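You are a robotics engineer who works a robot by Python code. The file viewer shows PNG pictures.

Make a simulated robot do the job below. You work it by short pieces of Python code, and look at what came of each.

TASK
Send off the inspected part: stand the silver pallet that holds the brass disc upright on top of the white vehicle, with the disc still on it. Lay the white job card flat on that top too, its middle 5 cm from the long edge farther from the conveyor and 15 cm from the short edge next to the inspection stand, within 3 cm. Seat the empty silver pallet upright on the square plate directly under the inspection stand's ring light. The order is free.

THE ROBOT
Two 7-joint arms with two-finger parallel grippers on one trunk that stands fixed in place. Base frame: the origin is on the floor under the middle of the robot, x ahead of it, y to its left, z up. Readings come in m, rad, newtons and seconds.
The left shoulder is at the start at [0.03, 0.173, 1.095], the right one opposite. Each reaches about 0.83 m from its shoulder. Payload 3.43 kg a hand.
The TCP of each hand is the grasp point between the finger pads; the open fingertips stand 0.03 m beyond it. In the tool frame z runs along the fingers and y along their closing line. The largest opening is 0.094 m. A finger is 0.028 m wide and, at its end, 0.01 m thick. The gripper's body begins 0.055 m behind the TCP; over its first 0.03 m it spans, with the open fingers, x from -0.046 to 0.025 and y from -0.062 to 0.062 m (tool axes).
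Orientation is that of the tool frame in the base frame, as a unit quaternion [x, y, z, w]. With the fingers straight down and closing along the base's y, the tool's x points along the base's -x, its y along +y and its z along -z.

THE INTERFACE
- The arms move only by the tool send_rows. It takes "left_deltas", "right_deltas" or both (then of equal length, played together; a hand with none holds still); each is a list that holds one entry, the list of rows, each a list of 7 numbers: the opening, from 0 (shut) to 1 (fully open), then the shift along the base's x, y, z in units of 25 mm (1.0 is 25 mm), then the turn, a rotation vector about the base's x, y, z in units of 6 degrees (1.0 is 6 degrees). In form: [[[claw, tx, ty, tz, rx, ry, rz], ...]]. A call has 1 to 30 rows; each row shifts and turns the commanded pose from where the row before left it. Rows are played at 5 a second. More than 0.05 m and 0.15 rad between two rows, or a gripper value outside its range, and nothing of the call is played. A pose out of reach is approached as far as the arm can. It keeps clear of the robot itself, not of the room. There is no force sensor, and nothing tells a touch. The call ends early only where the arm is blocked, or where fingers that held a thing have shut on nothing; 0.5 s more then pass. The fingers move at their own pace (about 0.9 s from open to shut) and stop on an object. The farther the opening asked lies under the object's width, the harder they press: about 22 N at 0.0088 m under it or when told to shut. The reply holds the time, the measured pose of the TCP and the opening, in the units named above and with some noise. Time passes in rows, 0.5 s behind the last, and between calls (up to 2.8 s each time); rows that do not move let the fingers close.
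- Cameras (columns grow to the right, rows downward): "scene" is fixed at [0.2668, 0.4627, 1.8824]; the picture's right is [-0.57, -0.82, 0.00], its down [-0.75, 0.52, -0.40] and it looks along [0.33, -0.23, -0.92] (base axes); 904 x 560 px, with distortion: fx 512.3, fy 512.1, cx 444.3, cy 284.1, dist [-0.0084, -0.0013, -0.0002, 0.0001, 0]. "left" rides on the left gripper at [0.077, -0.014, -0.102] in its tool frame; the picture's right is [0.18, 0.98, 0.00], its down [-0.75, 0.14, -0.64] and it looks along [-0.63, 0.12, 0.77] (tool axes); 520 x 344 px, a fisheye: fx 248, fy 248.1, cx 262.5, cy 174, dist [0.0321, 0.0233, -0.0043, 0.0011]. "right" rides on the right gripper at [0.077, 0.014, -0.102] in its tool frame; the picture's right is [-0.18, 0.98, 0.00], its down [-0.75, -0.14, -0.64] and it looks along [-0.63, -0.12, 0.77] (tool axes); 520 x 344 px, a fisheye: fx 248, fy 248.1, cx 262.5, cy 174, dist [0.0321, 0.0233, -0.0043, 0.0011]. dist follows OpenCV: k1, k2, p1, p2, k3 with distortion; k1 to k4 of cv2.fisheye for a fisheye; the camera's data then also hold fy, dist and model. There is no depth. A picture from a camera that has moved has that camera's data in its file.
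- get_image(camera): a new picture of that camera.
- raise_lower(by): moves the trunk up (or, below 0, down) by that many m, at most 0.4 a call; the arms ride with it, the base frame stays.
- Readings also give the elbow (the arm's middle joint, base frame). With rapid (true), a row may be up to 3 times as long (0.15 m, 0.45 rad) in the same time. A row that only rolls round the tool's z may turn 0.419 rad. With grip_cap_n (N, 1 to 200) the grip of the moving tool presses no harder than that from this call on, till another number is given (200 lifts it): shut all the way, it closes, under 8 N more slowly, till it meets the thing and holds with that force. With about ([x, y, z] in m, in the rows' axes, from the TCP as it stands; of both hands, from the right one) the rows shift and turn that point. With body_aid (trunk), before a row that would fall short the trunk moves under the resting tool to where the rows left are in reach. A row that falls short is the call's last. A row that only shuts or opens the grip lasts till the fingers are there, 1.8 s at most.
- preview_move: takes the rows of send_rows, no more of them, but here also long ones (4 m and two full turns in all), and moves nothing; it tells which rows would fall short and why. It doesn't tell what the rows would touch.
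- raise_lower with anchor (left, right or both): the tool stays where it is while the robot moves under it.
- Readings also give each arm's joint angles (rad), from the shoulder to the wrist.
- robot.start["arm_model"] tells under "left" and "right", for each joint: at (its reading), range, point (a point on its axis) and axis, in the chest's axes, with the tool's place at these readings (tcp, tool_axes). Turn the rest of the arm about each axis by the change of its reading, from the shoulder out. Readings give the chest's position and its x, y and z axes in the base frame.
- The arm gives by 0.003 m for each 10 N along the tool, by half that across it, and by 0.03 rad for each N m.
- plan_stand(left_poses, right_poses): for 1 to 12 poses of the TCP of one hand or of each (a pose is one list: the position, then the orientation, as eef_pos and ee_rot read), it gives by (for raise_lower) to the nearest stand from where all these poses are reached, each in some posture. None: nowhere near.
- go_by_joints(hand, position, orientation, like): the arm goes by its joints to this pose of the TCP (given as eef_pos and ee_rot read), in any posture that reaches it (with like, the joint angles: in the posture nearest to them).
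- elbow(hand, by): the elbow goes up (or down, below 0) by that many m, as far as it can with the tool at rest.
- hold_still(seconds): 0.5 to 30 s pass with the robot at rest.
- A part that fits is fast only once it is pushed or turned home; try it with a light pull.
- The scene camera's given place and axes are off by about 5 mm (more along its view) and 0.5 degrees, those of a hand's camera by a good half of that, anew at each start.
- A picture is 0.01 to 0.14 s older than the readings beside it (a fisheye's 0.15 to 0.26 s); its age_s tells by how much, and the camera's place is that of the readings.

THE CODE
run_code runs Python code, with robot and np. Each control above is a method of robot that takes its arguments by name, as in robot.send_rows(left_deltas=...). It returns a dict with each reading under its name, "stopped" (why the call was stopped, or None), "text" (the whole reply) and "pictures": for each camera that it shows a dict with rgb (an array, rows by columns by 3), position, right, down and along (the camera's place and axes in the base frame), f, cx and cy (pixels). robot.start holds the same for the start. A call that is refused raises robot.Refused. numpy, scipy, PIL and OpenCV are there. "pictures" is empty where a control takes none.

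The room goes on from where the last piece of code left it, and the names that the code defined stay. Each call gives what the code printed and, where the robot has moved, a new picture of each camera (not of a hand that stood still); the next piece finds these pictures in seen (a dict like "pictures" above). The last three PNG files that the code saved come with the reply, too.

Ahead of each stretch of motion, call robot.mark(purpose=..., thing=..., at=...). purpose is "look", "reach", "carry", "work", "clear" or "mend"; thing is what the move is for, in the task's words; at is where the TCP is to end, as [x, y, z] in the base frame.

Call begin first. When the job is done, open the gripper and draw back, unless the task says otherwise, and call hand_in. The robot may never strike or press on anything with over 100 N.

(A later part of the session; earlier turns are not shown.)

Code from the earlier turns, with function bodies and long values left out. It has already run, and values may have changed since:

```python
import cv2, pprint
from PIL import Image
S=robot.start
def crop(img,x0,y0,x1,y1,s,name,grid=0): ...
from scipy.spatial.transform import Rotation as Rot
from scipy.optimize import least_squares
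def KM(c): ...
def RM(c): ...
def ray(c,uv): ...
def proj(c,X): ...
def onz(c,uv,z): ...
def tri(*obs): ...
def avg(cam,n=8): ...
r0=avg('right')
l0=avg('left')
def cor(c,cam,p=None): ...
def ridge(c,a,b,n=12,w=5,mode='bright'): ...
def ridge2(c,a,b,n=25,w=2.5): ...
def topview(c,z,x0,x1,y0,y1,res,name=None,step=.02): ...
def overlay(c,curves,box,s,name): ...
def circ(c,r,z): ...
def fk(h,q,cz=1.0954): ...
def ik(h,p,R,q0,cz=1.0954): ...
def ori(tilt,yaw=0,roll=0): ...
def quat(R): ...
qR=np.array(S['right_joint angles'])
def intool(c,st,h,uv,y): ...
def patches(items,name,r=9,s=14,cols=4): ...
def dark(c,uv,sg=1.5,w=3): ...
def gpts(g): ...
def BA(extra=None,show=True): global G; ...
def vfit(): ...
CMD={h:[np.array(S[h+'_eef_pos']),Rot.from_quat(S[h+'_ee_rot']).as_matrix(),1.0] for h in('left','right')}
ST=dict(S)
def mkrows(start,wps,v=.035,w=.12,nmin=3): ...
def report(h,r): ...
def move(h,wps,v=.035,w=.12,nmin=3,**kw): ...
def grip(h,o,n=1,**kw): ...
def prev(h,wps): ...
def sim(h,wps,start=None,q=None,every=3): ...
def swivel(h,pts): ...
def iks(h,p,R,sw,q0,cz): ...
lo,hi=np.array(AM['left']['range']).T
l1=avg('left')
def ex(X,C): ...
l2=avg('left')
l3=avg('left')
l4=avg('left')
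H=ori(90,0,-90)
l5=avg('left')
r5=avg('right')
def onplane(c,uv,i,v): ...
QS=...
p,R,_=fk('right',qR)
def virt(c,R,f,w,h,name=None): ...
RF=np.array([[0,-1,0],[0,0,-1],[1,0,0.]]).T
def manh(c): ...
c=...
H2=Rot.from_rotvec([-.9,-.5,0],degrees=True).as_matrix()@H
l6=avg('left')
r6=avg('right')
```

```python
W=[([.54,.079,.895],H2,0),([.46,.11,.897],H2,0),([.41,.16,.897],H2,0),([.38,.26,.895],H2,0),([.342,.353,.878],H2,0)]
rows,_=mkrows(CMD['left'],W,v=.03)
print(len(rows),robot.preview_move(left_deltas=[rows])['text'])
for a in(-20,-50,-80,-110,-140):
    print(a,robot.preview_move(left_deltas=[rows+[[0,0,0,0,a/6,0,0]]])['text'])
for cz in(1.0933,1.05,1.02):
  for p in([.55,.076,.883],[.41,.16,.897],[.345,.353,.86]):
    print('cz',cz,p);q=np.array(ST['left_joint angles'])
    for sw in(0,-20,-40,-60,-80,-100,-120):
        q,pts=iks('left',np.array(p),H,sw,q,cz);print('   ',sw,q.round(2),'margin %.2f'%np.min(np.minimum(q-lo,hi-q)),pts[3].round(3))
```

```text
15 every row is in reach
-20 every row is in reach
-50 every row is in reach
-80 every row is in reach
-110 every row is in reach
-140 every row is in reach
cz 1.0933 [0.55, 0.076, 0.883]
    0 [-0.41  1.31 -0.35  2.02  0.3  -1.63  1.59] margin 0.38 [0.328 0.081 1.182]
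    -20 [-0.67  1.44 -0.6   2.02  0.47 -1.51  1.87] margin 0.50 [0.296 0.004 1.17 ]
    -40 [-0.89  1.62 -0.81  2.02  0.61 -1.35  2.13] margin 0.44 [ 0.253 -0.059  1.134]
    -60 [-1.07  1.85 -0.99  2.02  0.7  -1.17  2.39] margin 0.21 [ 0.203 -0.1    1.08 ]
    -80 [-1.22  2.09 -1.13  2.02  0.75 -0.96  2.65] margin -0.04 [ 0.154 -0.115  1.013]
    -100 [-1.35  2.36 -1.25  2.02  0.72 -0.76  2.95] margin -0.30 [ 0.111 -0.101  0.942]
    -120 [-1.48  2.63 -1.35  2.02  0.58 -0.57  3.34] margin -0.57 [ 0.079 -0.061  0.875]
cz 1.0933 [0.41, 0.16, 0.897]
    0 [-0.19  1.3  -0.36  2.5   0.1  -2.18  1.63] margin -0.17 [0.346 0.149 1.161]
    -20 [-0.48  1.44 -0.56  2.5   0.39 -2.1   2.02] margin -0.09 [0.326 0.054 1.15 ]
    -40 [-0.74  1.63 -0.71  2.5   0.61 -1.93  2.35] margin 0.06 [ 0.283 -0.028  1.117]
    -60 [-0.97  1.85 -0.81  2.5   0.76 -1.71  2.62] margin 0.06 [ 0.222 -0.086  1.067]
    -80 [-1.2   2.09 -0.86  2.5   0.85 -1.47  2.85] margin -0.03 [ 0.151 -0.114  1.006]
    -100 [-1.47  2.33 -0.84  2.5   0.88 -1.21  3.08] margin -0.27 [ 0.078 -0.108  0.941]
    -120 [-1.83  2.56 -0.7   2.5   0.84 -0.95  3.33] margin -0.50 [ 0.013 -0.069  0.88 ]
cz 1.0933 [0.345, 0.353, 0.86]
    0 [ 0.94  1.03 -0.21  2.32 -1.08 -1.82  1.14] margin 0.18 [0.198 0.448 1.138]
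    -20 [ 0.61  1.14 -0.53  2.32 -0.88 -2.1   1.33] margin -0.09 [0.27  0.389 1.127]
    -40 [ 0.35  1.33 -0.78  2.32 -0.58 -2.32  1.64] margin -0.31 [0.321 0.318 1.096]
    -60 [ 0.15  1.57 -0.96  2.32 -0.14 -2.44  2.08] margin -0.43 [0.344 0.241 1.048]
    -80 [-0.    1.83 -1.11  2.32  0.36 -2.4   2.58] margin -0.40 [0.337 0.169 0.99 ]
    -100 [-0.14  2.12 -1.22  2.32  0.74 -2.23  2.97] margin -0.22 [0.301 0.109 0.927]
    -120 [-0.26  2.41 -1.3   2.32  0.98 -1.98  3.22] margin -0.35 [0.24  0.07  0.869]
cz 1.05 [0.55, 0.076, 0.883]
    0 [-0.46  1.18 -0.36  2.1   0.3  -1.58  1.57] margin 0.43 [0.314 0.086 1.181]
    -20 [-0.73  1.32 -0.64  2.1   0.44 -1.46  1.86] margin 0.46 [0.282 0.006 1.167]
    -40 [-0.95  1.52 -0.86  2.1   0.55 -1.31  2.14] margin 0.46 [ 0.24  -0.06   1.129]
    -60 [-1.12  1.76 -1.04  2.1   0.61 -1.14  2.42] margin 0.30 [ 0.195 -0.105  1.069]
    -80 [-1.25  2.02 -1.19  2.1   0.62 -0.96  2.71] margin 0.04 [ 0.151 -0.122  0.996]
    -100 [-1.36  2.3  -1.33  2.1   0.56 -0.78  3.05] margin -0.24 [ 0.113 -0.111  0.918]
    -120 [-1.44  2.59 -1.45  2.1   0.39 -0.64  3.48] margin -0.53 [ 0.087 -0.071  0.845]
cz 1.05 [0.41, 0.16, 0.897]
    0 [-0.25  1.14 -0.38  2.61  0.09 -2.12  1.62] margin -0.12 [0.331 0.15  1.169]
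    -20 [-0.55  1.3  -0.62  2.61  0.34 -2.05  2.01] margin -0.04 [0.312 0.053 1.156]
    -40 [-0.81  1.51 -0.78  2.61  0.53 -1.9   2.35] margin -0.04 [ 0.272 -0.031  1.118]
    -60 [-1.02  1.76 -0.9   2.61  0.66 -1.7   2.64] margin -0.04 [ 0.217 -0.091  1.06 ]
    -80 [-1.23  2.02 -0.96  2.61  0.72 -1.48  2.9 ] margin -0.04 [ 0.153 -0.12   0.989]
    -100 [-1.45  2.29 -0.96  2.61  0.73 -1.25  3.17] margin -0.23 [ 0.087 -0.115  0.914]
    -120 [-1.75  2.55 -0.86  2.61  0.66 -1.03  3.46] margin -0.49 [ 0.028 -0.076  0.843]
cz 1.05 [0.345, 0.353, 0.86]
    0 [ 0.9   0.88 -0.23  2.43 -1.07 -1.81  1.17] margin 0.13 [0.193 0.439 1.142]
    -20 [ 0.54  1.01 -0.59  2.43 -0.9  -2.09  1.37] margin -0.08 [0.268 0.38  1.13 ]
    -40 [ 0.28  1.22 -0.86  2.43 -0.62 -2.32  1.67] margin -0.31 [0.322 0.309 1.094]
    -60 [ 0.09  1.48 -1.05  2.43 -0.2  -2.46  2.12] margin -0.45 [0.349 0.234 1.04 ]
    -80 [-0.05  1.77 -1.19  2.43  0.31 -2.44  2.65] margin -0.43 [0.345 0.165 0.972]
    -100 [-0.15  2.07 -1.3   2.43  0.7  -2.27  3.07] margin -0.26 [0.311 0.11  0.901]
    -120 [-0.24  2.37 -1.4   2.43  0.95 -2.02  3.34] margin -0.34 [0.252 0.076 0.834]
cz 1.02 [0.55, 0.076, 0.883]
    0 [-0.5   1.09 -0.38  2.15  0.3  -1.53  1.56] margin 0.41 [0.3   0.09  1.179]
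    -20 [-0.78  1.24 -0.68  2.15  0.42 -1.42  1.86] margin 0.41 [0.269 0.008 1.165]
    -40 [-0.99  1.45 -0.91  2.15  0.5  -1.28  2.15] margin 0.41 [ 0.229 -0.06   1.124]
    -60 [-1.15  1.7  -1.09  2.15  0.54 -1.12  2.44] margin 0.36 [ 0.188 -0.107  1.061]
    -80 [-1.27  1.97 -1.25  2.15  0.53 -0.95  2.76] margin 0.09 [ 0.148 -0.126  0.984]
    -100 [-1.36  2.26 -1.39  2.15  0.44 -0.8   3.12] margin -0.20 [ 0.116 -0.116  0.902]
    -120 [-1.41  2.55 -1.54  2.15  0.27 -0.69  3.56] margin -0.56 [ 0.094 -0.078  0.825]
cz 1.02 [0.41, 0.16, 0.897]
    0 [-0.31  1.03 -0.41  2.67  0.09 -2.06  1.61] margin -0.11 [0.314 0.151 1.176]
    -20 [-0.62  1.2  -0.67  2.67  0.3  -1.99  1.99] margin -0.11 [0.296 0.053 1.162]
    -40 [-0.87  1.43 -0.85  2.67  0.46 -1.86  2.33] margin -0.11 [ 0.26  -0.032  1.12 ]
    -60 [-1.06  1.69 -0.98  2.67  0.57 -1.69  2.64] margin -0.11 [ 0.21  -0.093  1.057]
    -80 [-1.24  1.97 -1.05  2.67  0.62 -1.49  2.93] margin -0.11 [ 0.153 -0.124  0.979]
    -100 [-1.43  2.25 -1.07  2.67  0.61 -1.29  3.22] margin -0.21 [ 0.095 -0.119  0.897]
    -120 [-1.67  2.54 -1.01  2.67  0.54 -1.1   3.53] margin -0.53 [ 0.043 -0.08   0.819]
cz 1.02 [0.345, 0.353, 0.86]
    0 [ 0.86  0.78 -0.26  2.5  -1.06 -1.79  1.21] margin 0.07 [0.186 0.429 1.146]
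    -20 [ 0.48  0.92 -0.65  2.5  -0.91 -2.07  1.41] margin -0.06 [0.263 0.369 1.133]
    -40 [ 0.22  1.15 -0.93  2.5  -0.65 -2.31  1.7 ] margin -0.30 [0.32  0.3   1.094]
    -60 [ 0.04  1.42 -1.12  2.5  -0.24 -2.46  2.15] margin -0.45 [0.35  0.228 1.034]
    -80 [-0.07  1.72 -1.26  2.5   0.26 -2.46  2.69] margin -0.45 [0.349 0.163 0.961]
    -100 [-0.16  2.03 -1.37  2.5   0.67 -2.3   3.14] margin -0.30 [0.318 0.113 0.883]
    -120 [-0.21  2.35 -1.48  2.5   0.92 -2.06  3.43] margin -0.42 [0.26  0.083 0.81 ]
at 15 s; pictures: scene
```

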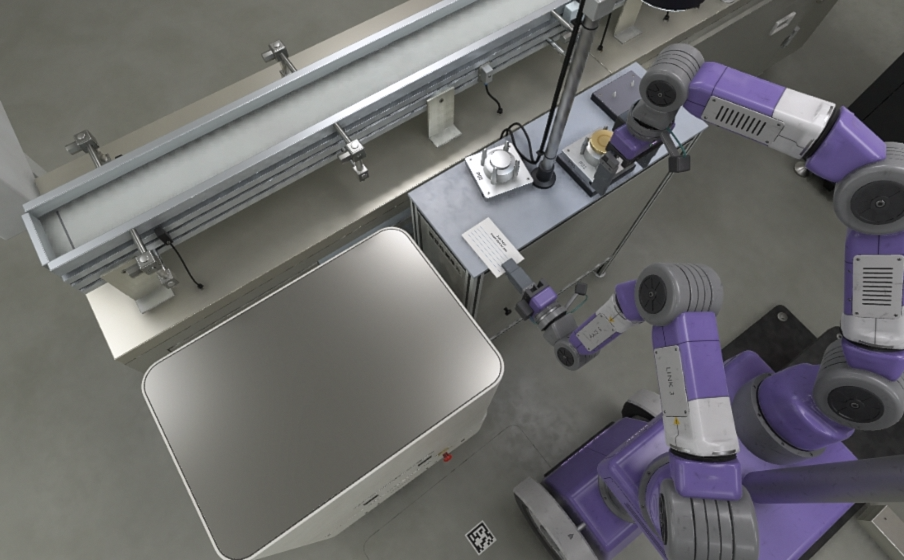

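```python
def box(x,y,z,n=3): return np.array([[a,b,c] for a in np.linspace(*x,n) for b in np.linspace(*y,n) for c in np.linspace(*z,n)])
PARTS={'card':box((-.04,.04),(0,0),(.012,.14)),'finger':box((-.014,.014),(-.022,.022),(-.055,.03)),'body':box((-.046,.025),(-.052,.052),(-.11,-.055)),'cam':box((.06,.10),(-.035,.035),(-.13,-.085)),'cam2':box((-.09,-.04),(-.025,.025),(-.13,-.07)),'wrist':box((-.05,.05),(-.05,.05),(-.25,-.11))}
def bd(Pp,b):
    lo_,hi_=np.array(b).T;d=np.maximum(np.maximum(lo_-Pp,Pp-hi_),0);return np.linalg.norm(d,axis=1).min()
VEH=[(.38,.81),(.2,.835),(0,.859)];TAB=[(.585,.843),(-.57,.151),(0,.883)]
def clear(p,R): return {k:round(float(min(bd(v@R.T+p,VEH),bd(v@R.T+p,TAB))),3) for k,v in PARTS.items()}
cz=1.0933
qa,_=iks('left',np.array([.54,.085,.915]),H2,-20,np.array(ST['left_joint angles']),cz)
for pe,sw in(([.342,.353,.89],15),([.342,.353,.89],30),([.37,.353,.91],15)):
    qb,_=iks('left',np.array(pe),H2,sw,np.array([1.2,1,0,2.3,-1.2,-1.5,1.]),cz);print(pe,sw,qb)
    for t in np.linspace(0,1,9):
        p,R,pts=fk('left',qa+(qb-qa)*t,cz);print('  ',p.round(3),Rot.from_matrix(R@H.T).as_rotvec(degrees=True).round(0),clear(p,R))
```

```text
[0.342, 0.353, 0.89] 15 [ 1.2221  0.9188  0.0722  2.3973 -1.1788 -1.5921  1.0544]
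   [0.54  0.085 0.915] [-1. -0. -0.] {'card': 0.032, 'finger': 0.018, 'body': 0.07, 'cam': 0.13, 'cam2': 0.038, 'wrist': 0.066}
   [0.527 0.133 0.867] [-0.  8.  1.] {'card': 0.0, 'finger': 0.025, 'body': 0.022, 'cam': 0.128, 'cam2': 0.0, 'wrist': 0.018}
   [0.506 0.173 0.833] [-2. 15.  0.] {'card': 0.0, 'finger': 0.012, 'body': 0.0, 'cam': 0.087, 'cam2': 0.0, 'wrist': 0.0}
   [0.483 0.206 0.813] [-4. 18. -1.] {'card': 0.0, 'finger': 0.0, 'body': 0.0, 'cam': 0.051, 'cam2': 0.0, 'wrist': 0.002}
   [0.458 0.237 0.808] [-6. 18. -2.] {'card': 0.0, 'finger': 0.0, 'body': 0.0, 'cam': 0.019, 'cam2': 0.0, 'wrist': 0.026}
   [0.434 0.266 0.815] [-8. 16. -2.] {'card': 0.0, 'finger': 0.0, 'body': 0.0, 'cam': 0.029, 'cam2': 0.005, 'wrist': 0.046}
   [0.407 0.296 0.833] [-8. 12. -2.] {'card': 0.0, 'finger': 0.0, 'body': 0.025, 'cam': 0.057, 'cam2': 0.034, 'wrist': 0.079}
   [0.377 0.326 0.859] [-5.  6. -1.] {'card': 0.0, 'finger': 0.0, 'body': 0.057, 'cam': 0.09, 'cam2': 0.071, 'wrist': 0.111}
   [0.342 0.353 0.89 ] [-1. -1.  0.] {'card': 0.031, 'finger': 0.012, 'body': 0.093, 'cam': 0.123, 'cam2': 0.108, 'wrist': 0.148}
[0.342, 0.353, 0.89] 30 [ 1.5065  0.969   0.3546  2.3973 -1.2463 -1.3572  0.9664]
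   [0.54  0.085 0.915] [-1. -0. -0.] {'card': 0.032, 'finger': 0.018, 'body': 0.07, 'cam': 0.13, 'cam2': 0.038, 'wrist': 0.066}
   [0.52  0.135 0.848] [-1. 12.  1.] {'card': 0.0, 'finger': 0.031, 'body': 0.02, 'cam': 0.127, 'cam2': 0.0, 'wrist': 0.019}
   [0.492 0.17  0.803] [-4. 20.  1.] {'card': 0.0, 'finger': 0.014, 'body': 0.0, 'cam': 0.088, 'cam2': 0.0, 'wrist': 0.0}
   [0.464 0.196 0.779] [-8. 25. -0.] {'card': 0.0, 'finger': 0.0, 'body': 0.0, 'cam': 0.054, 'cam2': 0.0, 'wrist': 0.004}
   [0.441 0.22  0.776] [-12.  25.  -2.] {'card': 0.0, 'finger': 0.0, 'body': 0.0, 'cam': 0.025, 'cam2': 0.0, 'wrist': 0.018}
   [0.422 0.248 0.79 ] [-14.  21.  -3.] {'card': 0.0, 'finger': 0.0, 'body': 0.0, 'cam': 0.026, 'cam2': 0.014, 'wrist': 0.042}
   [0.402 0.281 0.817] [-13.  15.  -3.] {'card': 0.0, 'finger': 0.0, 'body': 0.019, 'cam': 0.058, 'cam2': 0.037, 'wrist': 0.073}
   [0.376 0.318 0.851] [-9.  7. -2.] {'card': 0.0, 'finger': 0.0, 'body': 0.057, 'cam': 0.09, 'cam2': 0.069, 'wrist': 0.111}
   [0.342 0.353 0.89 ] [-1. -0. -0.] {'card': 0.031, 'finger': 0.012, 'body': 0.093, 'cam': 0.123, 'cam2': 0.108, 'wrist': 0.148}
[0.37, 0.353, 0.91] 15 [ 1.0872  0.8467  0.0449  2.4038 -1.0608 -1.6026  1.1254]
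   [0.54  0.085 0.915] [-1. -0. -0.] {'card': 0.032, 'finger': 0.018, 'body': 0.07, 'cam': 0.13, 'cam2': 0.038, 'wrist': 0.066}
   [0.53  0.13  0.875] [-1.  7.  1.] {'card': 0.0, 'finger': 0.025, 'body': 0.025, 'cam': 0.131, 'cam2': 0.0, 'wrist': 0.022}
   [0.513 0.169 0.847] [-2. 13.  1.] {'card': 0.0, 'finger': 0.017, 'body': 0.0, 'cam': 0.092, 'cam2': 0.0, 'wrist': 0.0}
   [0.494 0.202 0.833] [-4. 16. -0.] {'card': 0.0, 'finger': 0.0, 'body': 0.0, 'cam': 0.057, 'cam2': 0.0, 'wrist': 0.0}
   [0.474 0.233 0.83 ] [-6. 16. -1.] {'card': 0.0, 'finger': 0.0, 'body': 0.0, 'cam': 0.024, 'cam2': 0.0, 'wrist': 0.012}
   [0.453 0.264 0.839] [-7. 14. -1.] {'card': 0.0, 'finger': 0.0, 'body': 0.0, 'cam': 0.012, 'cam2': 0.0, 'wrist': 0.033}
   [0.43  0.295 0.856] [-7. 10. -1.] {'card': 0.0, 'finger': 0.0, 'body': 0.004, 'cam': 0.04, 'cam2': 0.018, 'wrist': 0.059}
   [0.402 0.326 0.881] [-5.  5. -1.] {'card': 0.006, 'finger': 0.0, 'body': 0.037, 'cam': 0.066, 'cam2': 0.049, 'wrist': 0.091}
   [0.37  0.353 0.91 ] [-1. -1.  0.] {'card': 0.05, 'finger': 0.029, 'body': 0.065, 'cam': 0.096, 'cam2': 0.083, 'wrist': 0.12}
at 15 s; pictures: none, as the robot has not moved
```

```python
W=[([.546,.082,.91],H2,0),([.535,.15,.94],H2,0),([.49,.33,.94],H2,0)]
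for p,R,o in W:
    q=np.array(ST['left_joint angles']);ms=[]
    for sw in(-20,-40,-60,-40,-20,0,20):
        q,pts=iks('left',np.array(p),R,sw,q,cz);ms.append(round(float(np.min(np.minimum(q-lo,hi-q))),2))
    print(p,clear(np.array(p),R),ms)
rows,_=mkrows(CMD['left'],W,v=.03);t=robot.preview_move(left_deltas=[rows])['text'];print(t)
if t.startswith('every'):
    robot.mark(purpose='carry',thing='white job card',at=[.345,.353,.86])
    r=move('left',W,v=.03)
    print(swivel('left',fk('left',ST['left_joint angles'])[2]))
```

```text
[0.546, 0.082, 0.91] {'card': 0.027, 'finger': 0.01, 'body': 0.073, 'cam': 0.124, 'cam2': 0.037, 'wrist': 0.069} [0.48, 0.48, 0.27, 0.48, 0.48, 0.38, 0.32]
[0.535, 0.15, 0.94] {'card': 0.058, 'finger': 0.04, 'body': 0.028, 'cam': 0.12, 'cam2': 0.053, 'wrist': 0.029} [0.34, 0.34, 0.34, 0.34, 0.34, 0.34, 0.34]
[0.49, 0.33, 0.94] {'card': 0.08, 'finger': 0.058, 'body': 0.027, 'cam': 0.046, 'cam2': 0.054, 'wrist': 0.029} [0.21, 0.12, 0.11, 0.12, 0.21, 0.33, 0.33]
every row is in reach
left t 18.1 stopped None pos [0.4894 0.3281 0.9413] err mm [-0.6 -1.9  1.3] rot err deg [-0.13  0.16  0.23] open 0.0017 q [-0.244, 1.3, -1.056, 2.234, -0.105, -1.892, 2.211] elbow [0.3439, 0.1539, 1.1743] chest [-0.0003, 0.0001, 1.0955]
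-43.05740585879438
at 18 s; pictures: scene, left
```

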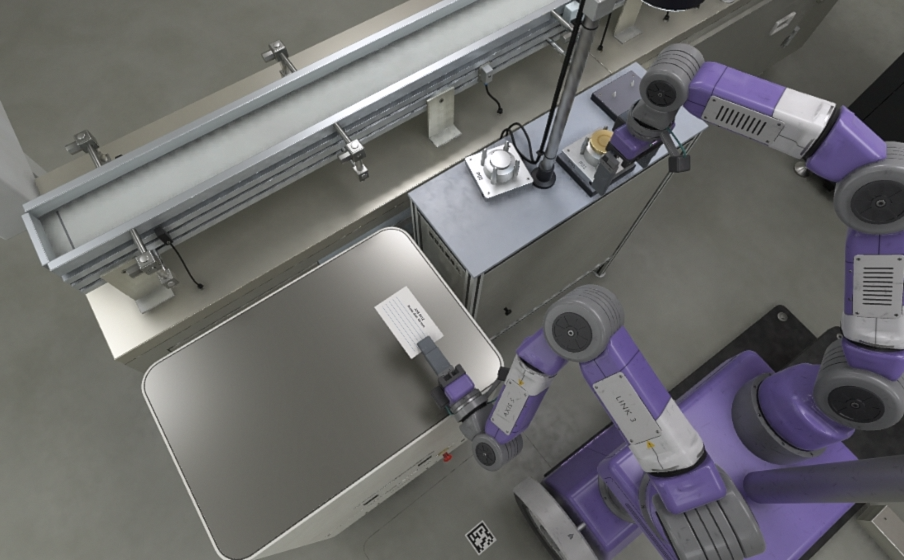

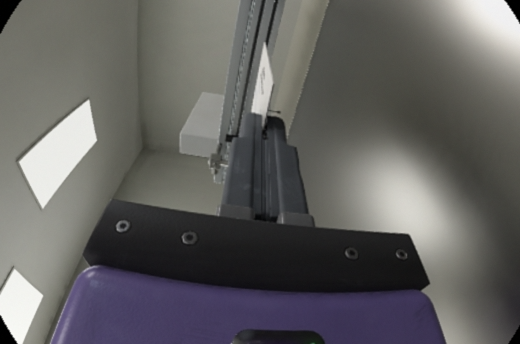

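```python
q=np.array(ST['left_joint angles'])
for sw in(-30,-15,0):
    q,pts=iks('left',CMD['left'][0],H2,sw,q,1.0954);print(sw,q.round(2),pts[3])
r=robot.elbow(hand='left',by=float(pts[3][2]-ST['left_elbow'][2]));report('left',r);print(r['text'][:400])
print(swivel('left',fk('left',ST['left_joint angles'])[2]))
```

```text
-30 [-0.12  1.14 -0.9   2.23 -0.26 -1.85  1.99] [0.3331 0.2059 1.2068]
-15 [ 0.06  0.98 -0.68  2.23 -0.42 -1.77  1.75] [0.3105 0.2661 1.2299]
0 [ 0.31  0.86 -0.4   2.23 -0.55 -1.66  1.54] [0.2787 0.3261 1.2378]
left t 19.4 stopped None pos [0.4896 0.3277 0.9408] err mm [-0.4 -2.3  0.8] rot err deg [-0.19 -0.01  0.17] open 0.0017 q [0.086, 0.96, -0.648, 2.234, -0.428, -1.763, 1.728] elbow [0.3079, 0.2711, 1.2278] chest [-0.0001, -0.0002, 1.096]
clock: 19.4
left_eef_pos: [0.4896, 0.3277, 0.9408]
left_ee_rot: [0.503, -0.492, 0.506, -0.498]
left_opening: 0.0017
left_joint angles: [0.086, 0.96, -0.648, 2.234, -0.428, -1.763, 1.728]
left_elbow: [0.3079, 0.2711, 1.2278]
right_eef_pos: [0.5303, -0.1196, 1.1319]
right_ee_rot: [-0.001, 1.0, 0.0, 0.0]
right_opening: 0.094
right_joint angles: [-0.209, 0.634, 0.091, 1.162, -0.391, 1.461, 0.351]
righ
-13.23777475834463
at 19 s; pictures: scene
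```

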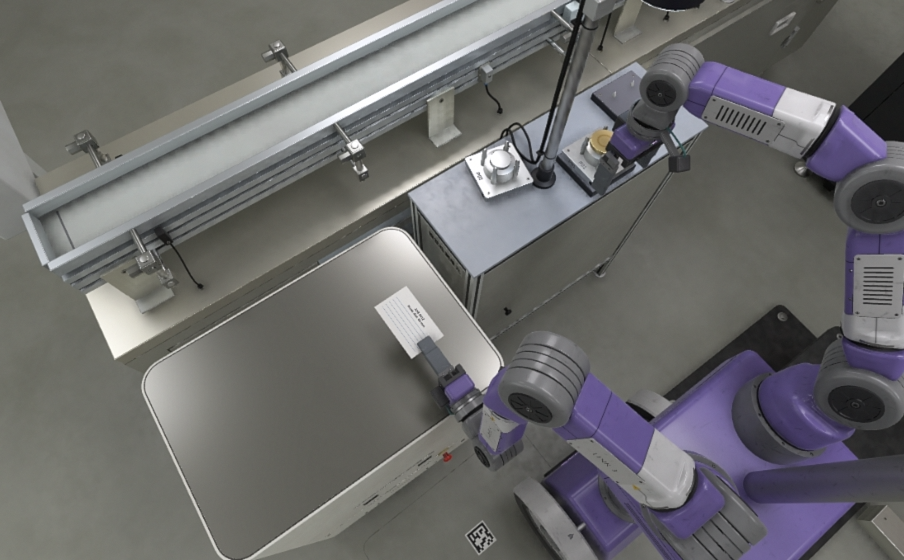

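```python
W=[([.41,.35,.928],H2,0),([.35,.354,.895],H2,0),([.343,.354,.878],H2,0)]
rows,_=mkrows(CMD['left'],W,v=.022);t=robot.preview_move(left_deltas=[rows])['text'];print(t)
if t.startswith('every'):
    r=move('left',W,v=.022)
l7=avg('left');s7=avg('scene')
crop(l7['rgb'],100,0,430,220,4,'a.png',20)
crop(s7['rgb'],360,340,520,480,7,'b.png',10)
print(manh(cor(l7,'left')))
```

```text
every row is in reach
left t 21.9 stopped None pos [0.3441 0.3526 0.8769] err mm [ 1.1 -1.4 -1.1] rot err deg [-0.07 -0.02 -0.17] open 0.0017 q [0.75, 1.037, -0.393, 2.351, -0.997, -1.974, 1.253] elbow [0.2345, 0.4131, 1.151] chest [0.0008, -0.0002, 1.0948]
(array([-0.12, -0.08, -0.05]), array([ 6, 11]), np.float64(0.28))
at 22 s; pictures: scene, left, a.png, b.png
```

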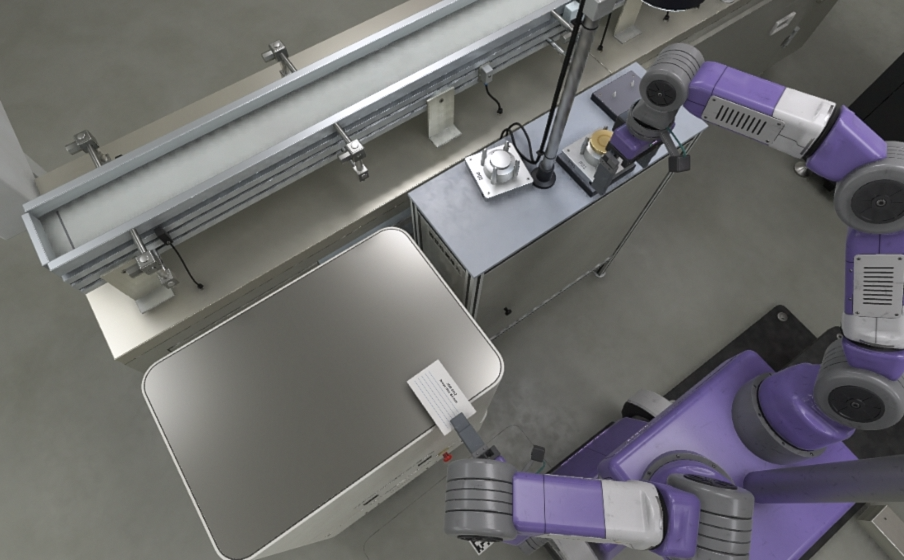

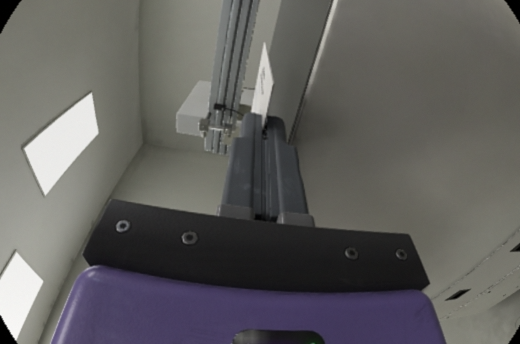

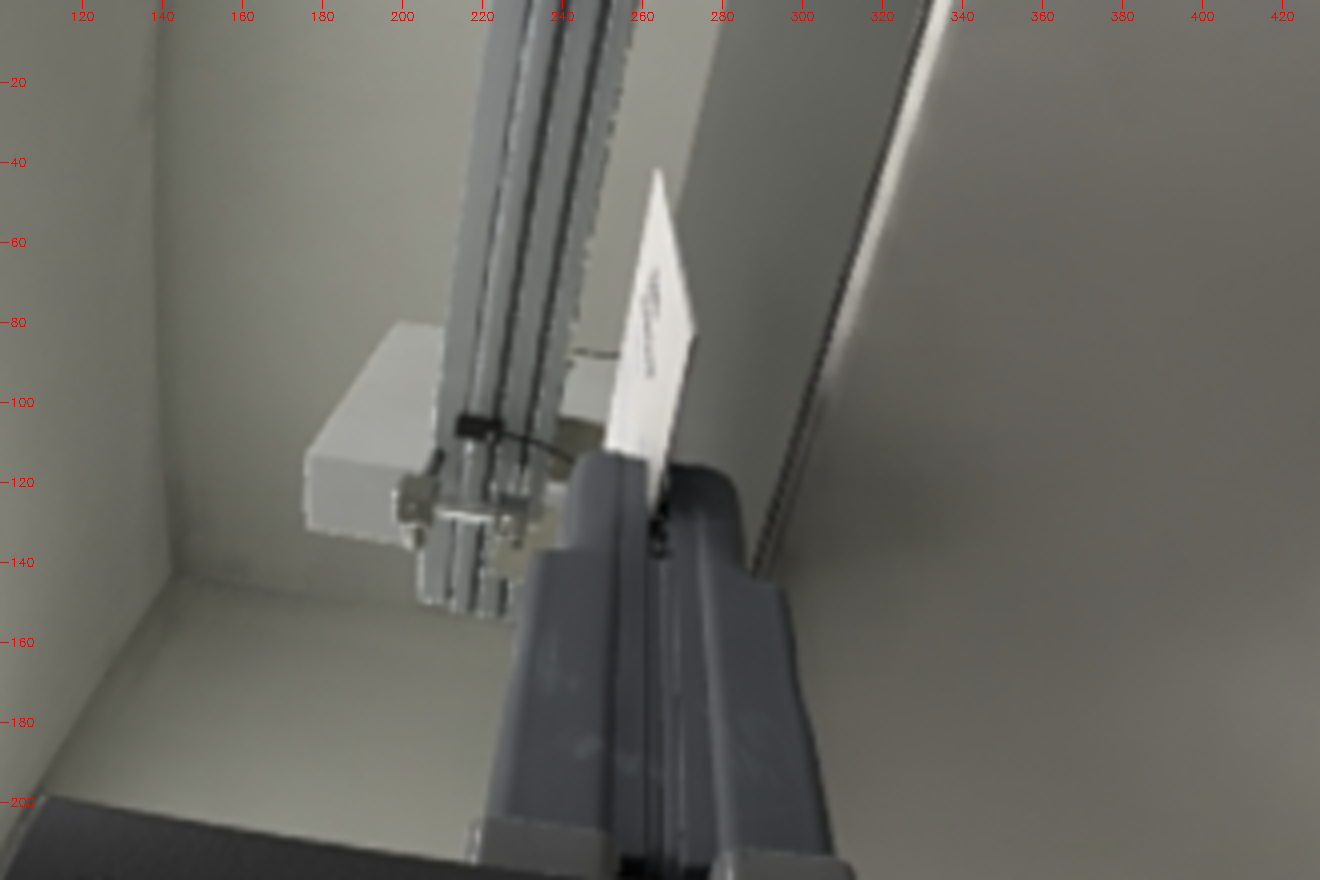

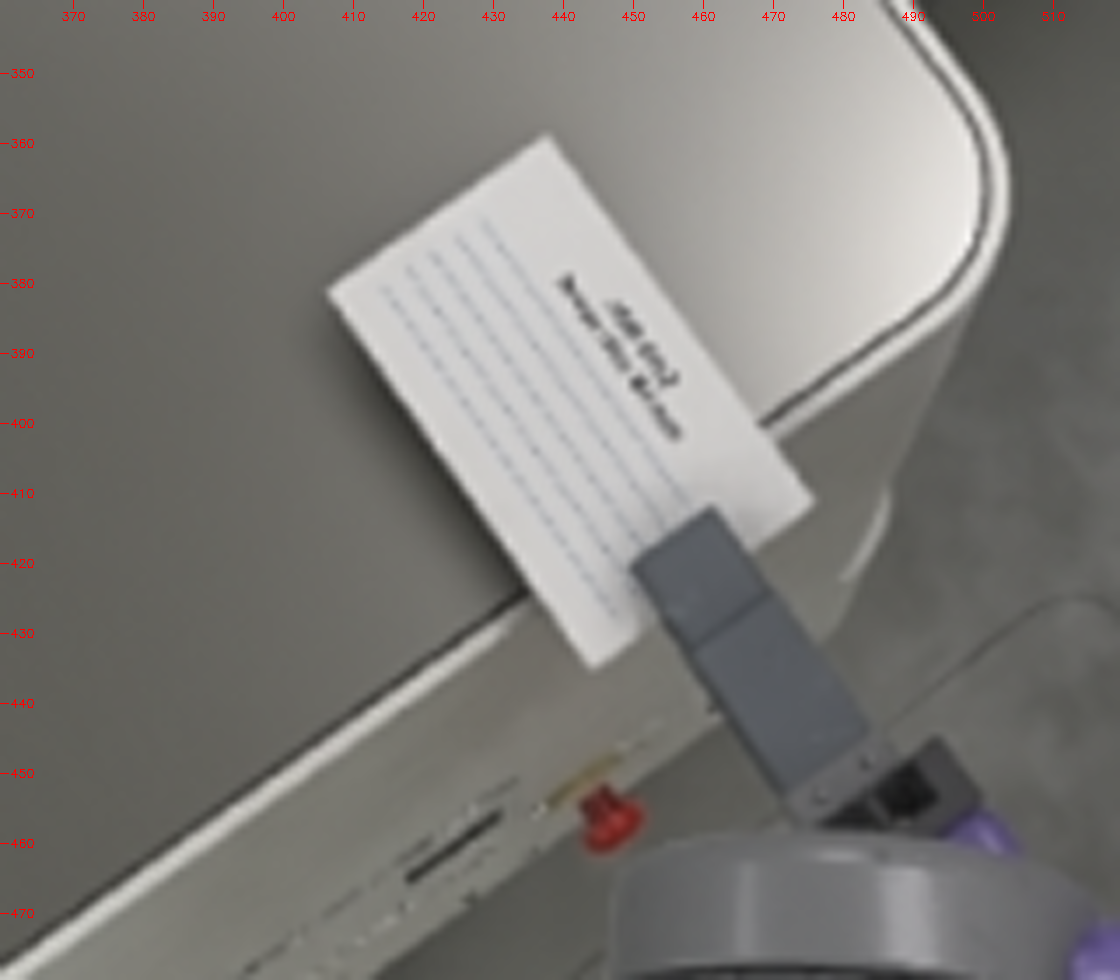

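```python
sc=cor(s7,'scene');c=cor(l7,'left')
U=np.array([(548,132),(326,291),(593,671),(817,499)])/7+[359.5,339.5]
print('card',[onz(sc,u,.879) for u in U])
print('finger tip',[onz(sc,np.array(u)/7+[359.5,339.5],.886) for u in[(631,566),(712,505)]])
print('dark line',[onz(sc,np.array(u)/7+[359.5,339.5],.858) for u in[(850,360),(300,755),(930,55)]],'outer',[onz(sc,np.array(u)/7+[359.5,339.5],.855) for u in[(860,378),(310,775),(945,42)]])
print('plate top edge',[onplane(c,u,0,.386) for u in[(329.5,0),(312,60),(297,110)]],'finger',onplane(c,(263.5,114.5),0,.374))
print('card corners',onplane(c,(272.5,82),1,.3526-.037),onplane(c,(263.5,41.5),1,.3526-.035))
```

```text
card [array([0.4843, 0.3173, 0.879 ]), array([0.482, 0.395, 0.879]), array([0.3537, 0.3924, 0.879 ]), array([0.3561, 0.3152, 0.879 ])]
finger tip [array([0.3699, 0.3686, 0.886 ]), array([0.3706, 0.3409, 0.886 ])]
dark line [array([0.3845, 0.2811, 0.858 ]), array([0.3832, 0.4696, 0.858 ]), array([0.4438, 0.2078, 0.858 ])] outer [array([0.3791, 0.2812, 0.855 ]), array([0.3776, 0.4703, 0.855 ]), array([0.445, 0.201, 0.855])]
plate top edge [array([0.386 , 0.2681, 0.8535]), array([0.386 , 0.3048, 0.8533]), array([0.386 , 0.3391, 0.8531])] finger [0.374  0.3413 0.875 ]
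card corners [0.3603 0.3156 0.8757] [0.4888 0.3176 0.8801]
at 22 s; pictures: none, as the robot has not moved
```

```python
H3=Rot.from_rotvec([0,.7,0],degrees=True).as_matrix()@H
r=move('left',[([.3455,.354,.858],H3,0)],v=.008)
l8=avg('left');crop(l8['rgb'],150,0,380,180,4,'a.png',20)
c=cor(l8,'left');d=onplane(c,(263.5,114.5),0,.376);print(d)
robot.mark(purpose='clear',thing='white job card',at=[.29,.36,.86])
r=grip('left',.3)
l9=avg('left');crop(l9['rgb'],150,0,380,180,4,'b.png',20)
```

```text
left t 23.3 stopped None pos [0.3446 0.3518 0.8582] err mm [-0.9 -2.2  0.2] rot err deg [-0.29 -0.3   0.17] open 0.0016 q [0.888, 1.045, -0.258, 2.314, -1.047, -1.857, 1.166] elbow [0.2113, 0.4399, 1.1328] chest [-0.0013, 0.0004, 1.0943]
[0.376  0.3416 0.8549]
left t 24.1 stopped None pos [0.3445 0.3517 0.8583] err mm [-1.  -2.3  0.3] rot err deg [-0.11  0.1   0.  ] open 0.0284 q [0.887, 1.042, -0.26, 2.316, -1.045, -1.854, 1.164] elbow [0.2118, 0.4402, 1.139] chest [-0.0012, 0.0004, 1.0944]
at 24 s; pictures: scene, left, a.png, b.png
```

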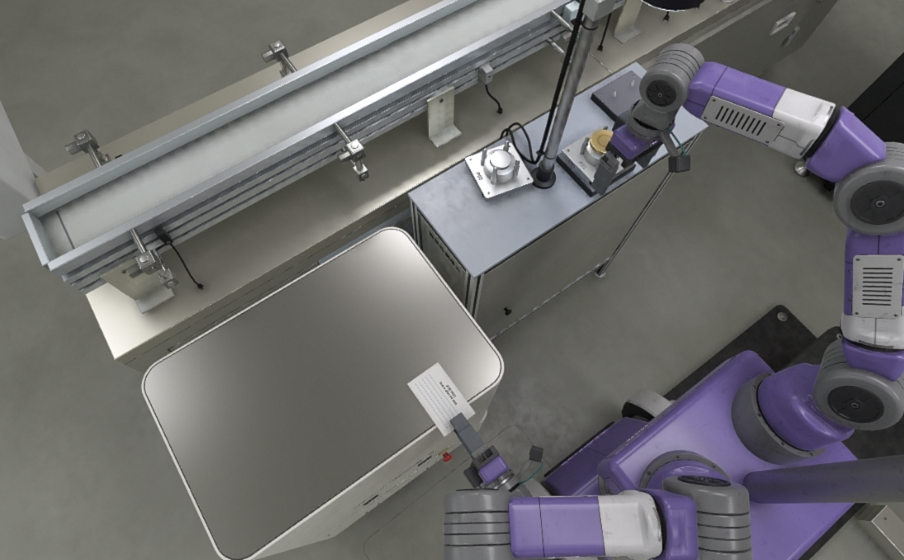

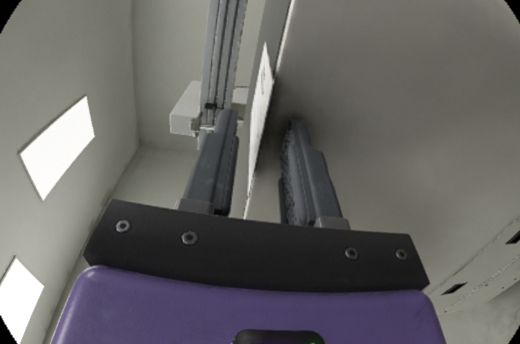

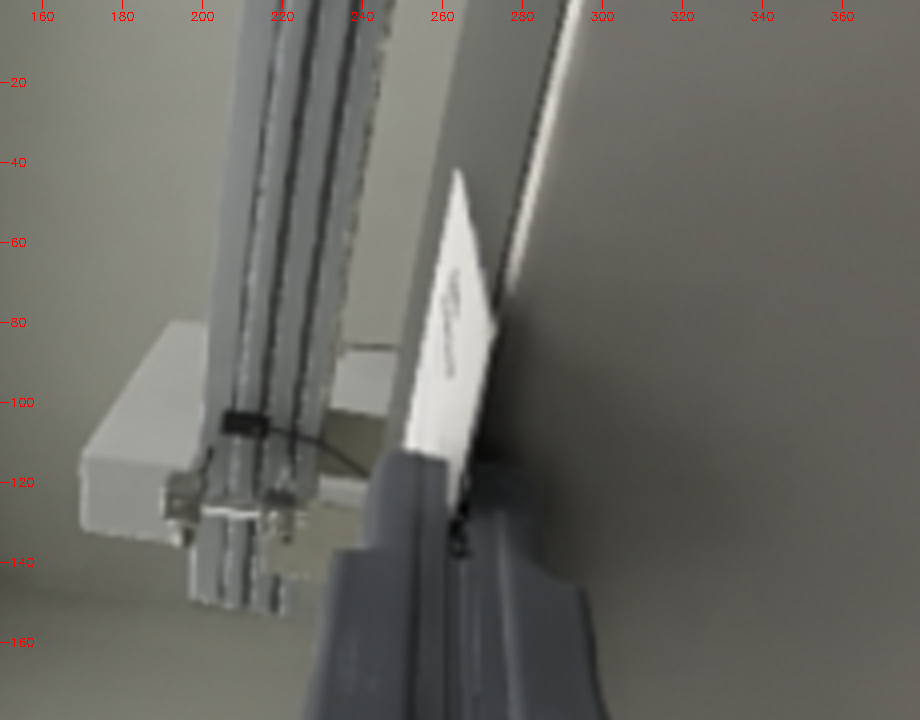

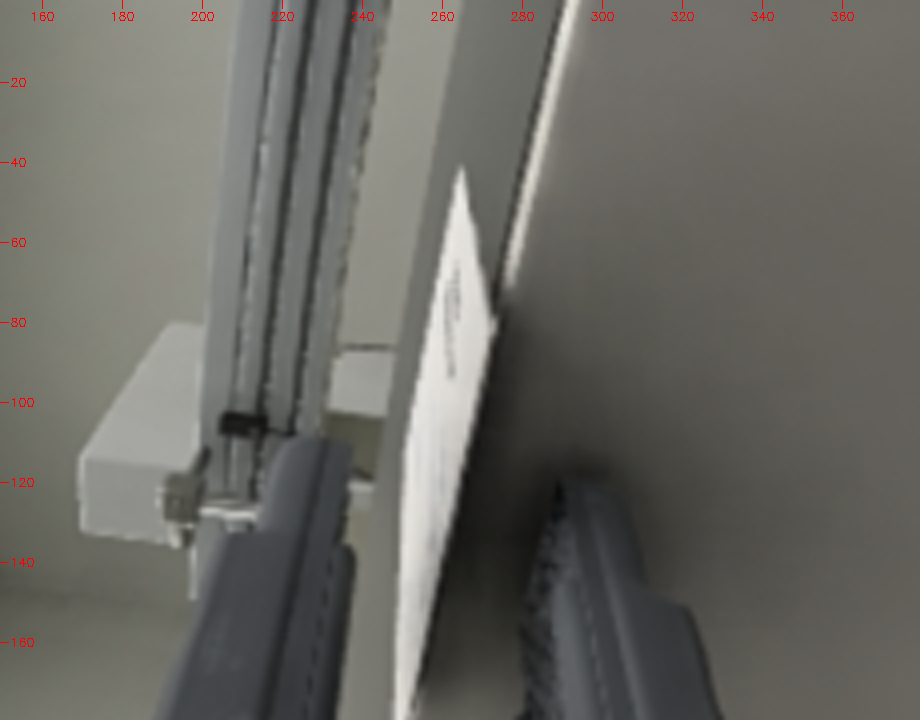

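```python
W=[([.315,.356,.858],H3,.35),([.28,.385,.86],H3,.7)]
rows,_=mkrows(CMD['left'],W,v=.022);t=robot.preview_move(left_deltas=[rows])['text'];print(t)
robot.mark(purpose='clear',thing='white job card',at=[.28,.385,.86])
if t.startswith('every'): r=move('left',W,v=.022)
s9=avg('scene');sc=cor(s9,'scene')
topview(sc,.858,.33,.53,.18,.44,.00025,'a.png',.02)
```

```text
every row is in reach
left t 25.8 stopped None pos [0.2797 0.3842 0.8586] err mm [-0.3 -0.8 -1.4] rot err deg [-0.11  0.1   0.  ] open 0.066 q [1.267, 0.972, -0.147, 2.314, -1.36, -1.705, 1.112] elbow [0.1114, 0.4844, 1.1448] chest [-0.0011, 0.0004, 1.0943]
at 26 s; pictures: scene, left, a.png
```

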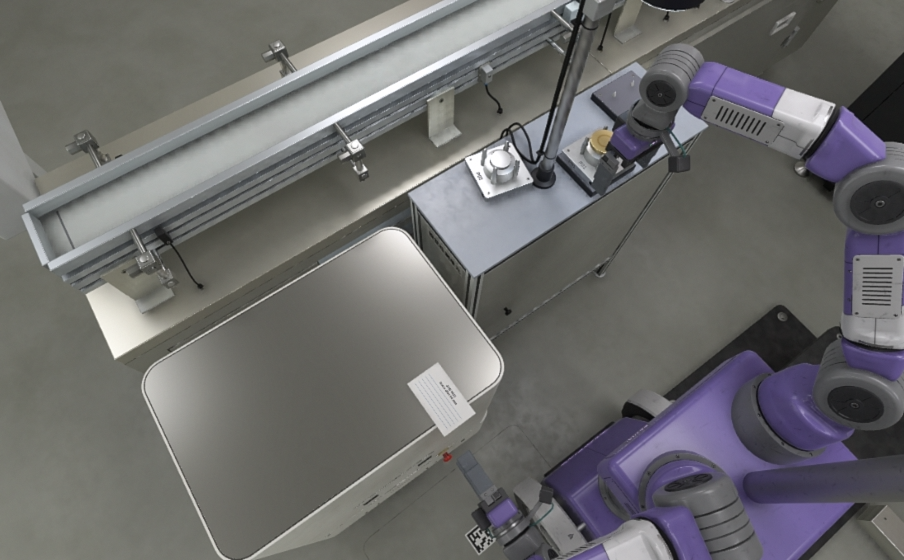

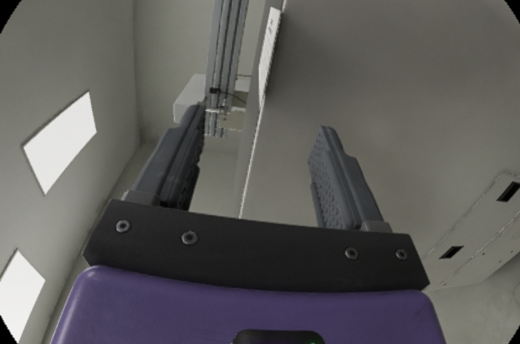

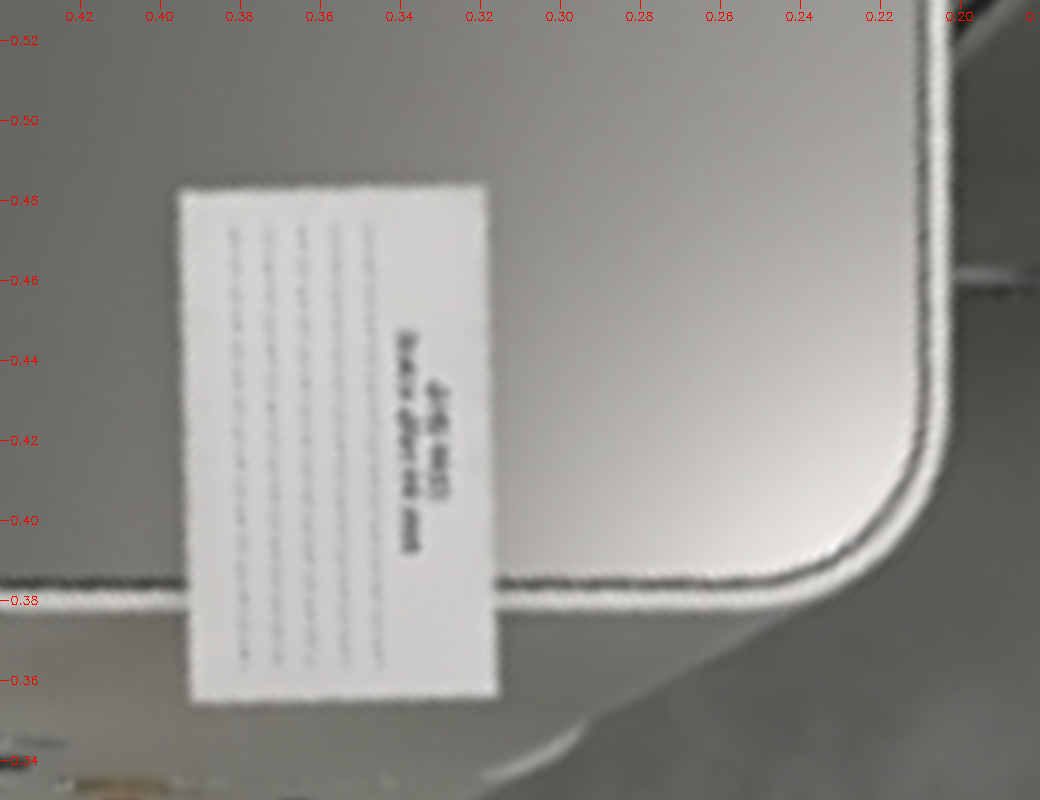

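```python
T=ori(48)
W=[([.535,-.21,1.07],ori(30),1),([.58,-.257,1.01],T,1)]
r=prev('right',W+[([.647,-.257,.955],T,1),([.647,-.257,1.0],T,0),([.56,-.24,1.0],T,0),([.56,0,1.0],ori(48,20),0),([.6,.31,.96],ori(48,35),0),([.6,.31,.91],ori(48,35),0),([.56,.27,.98],ori(48,35),0),([.66,-.02,1.0],ori(48,-12),0),([.76,-.05,.935],ori(48,-12),0),([.75,-.02,.98],ori(48,-12),0),([.57,-.02,.98],ori(48,-12),0),([.57,-.257,.98],T,0),([.647,-.257,.955],T,0)])
robot.mark(purpose='reach',thing='silver pallet that holds the brass disc',at=[.647,-.257,.955])
r=move('right',W)
r10=avg('right');s10=avg('scene');ST10=dict(ST)
crop(r10['rgb'],100,0,430,220,4,'a.png',20)
crop(s10['rgb'],540,50,720,210,7,'b.png',10)
print(manh(cor(r10,'right')))
```

```text
every row is in reach
right t 28.0 stopped None pos [ 0.5784 -0.2577  1.0104] err mm [-1.6 -0.7  0.4] rot err deg [0.1  0.1  0.05] open 0.094 q [-0.41, 0.562, -0.719, 1.941, -0.88, -0.223, 0.737] elbow [0.2196, -0.2089, 1.3554] chest [0.0001, 0.0002, 1.0952]
(array([ 0.18,  0.45, -0.54]), array([ 6, 27,  4]), np.float64(0.3))
at 28 s; pictures: scene, right, a.png, b.png
```

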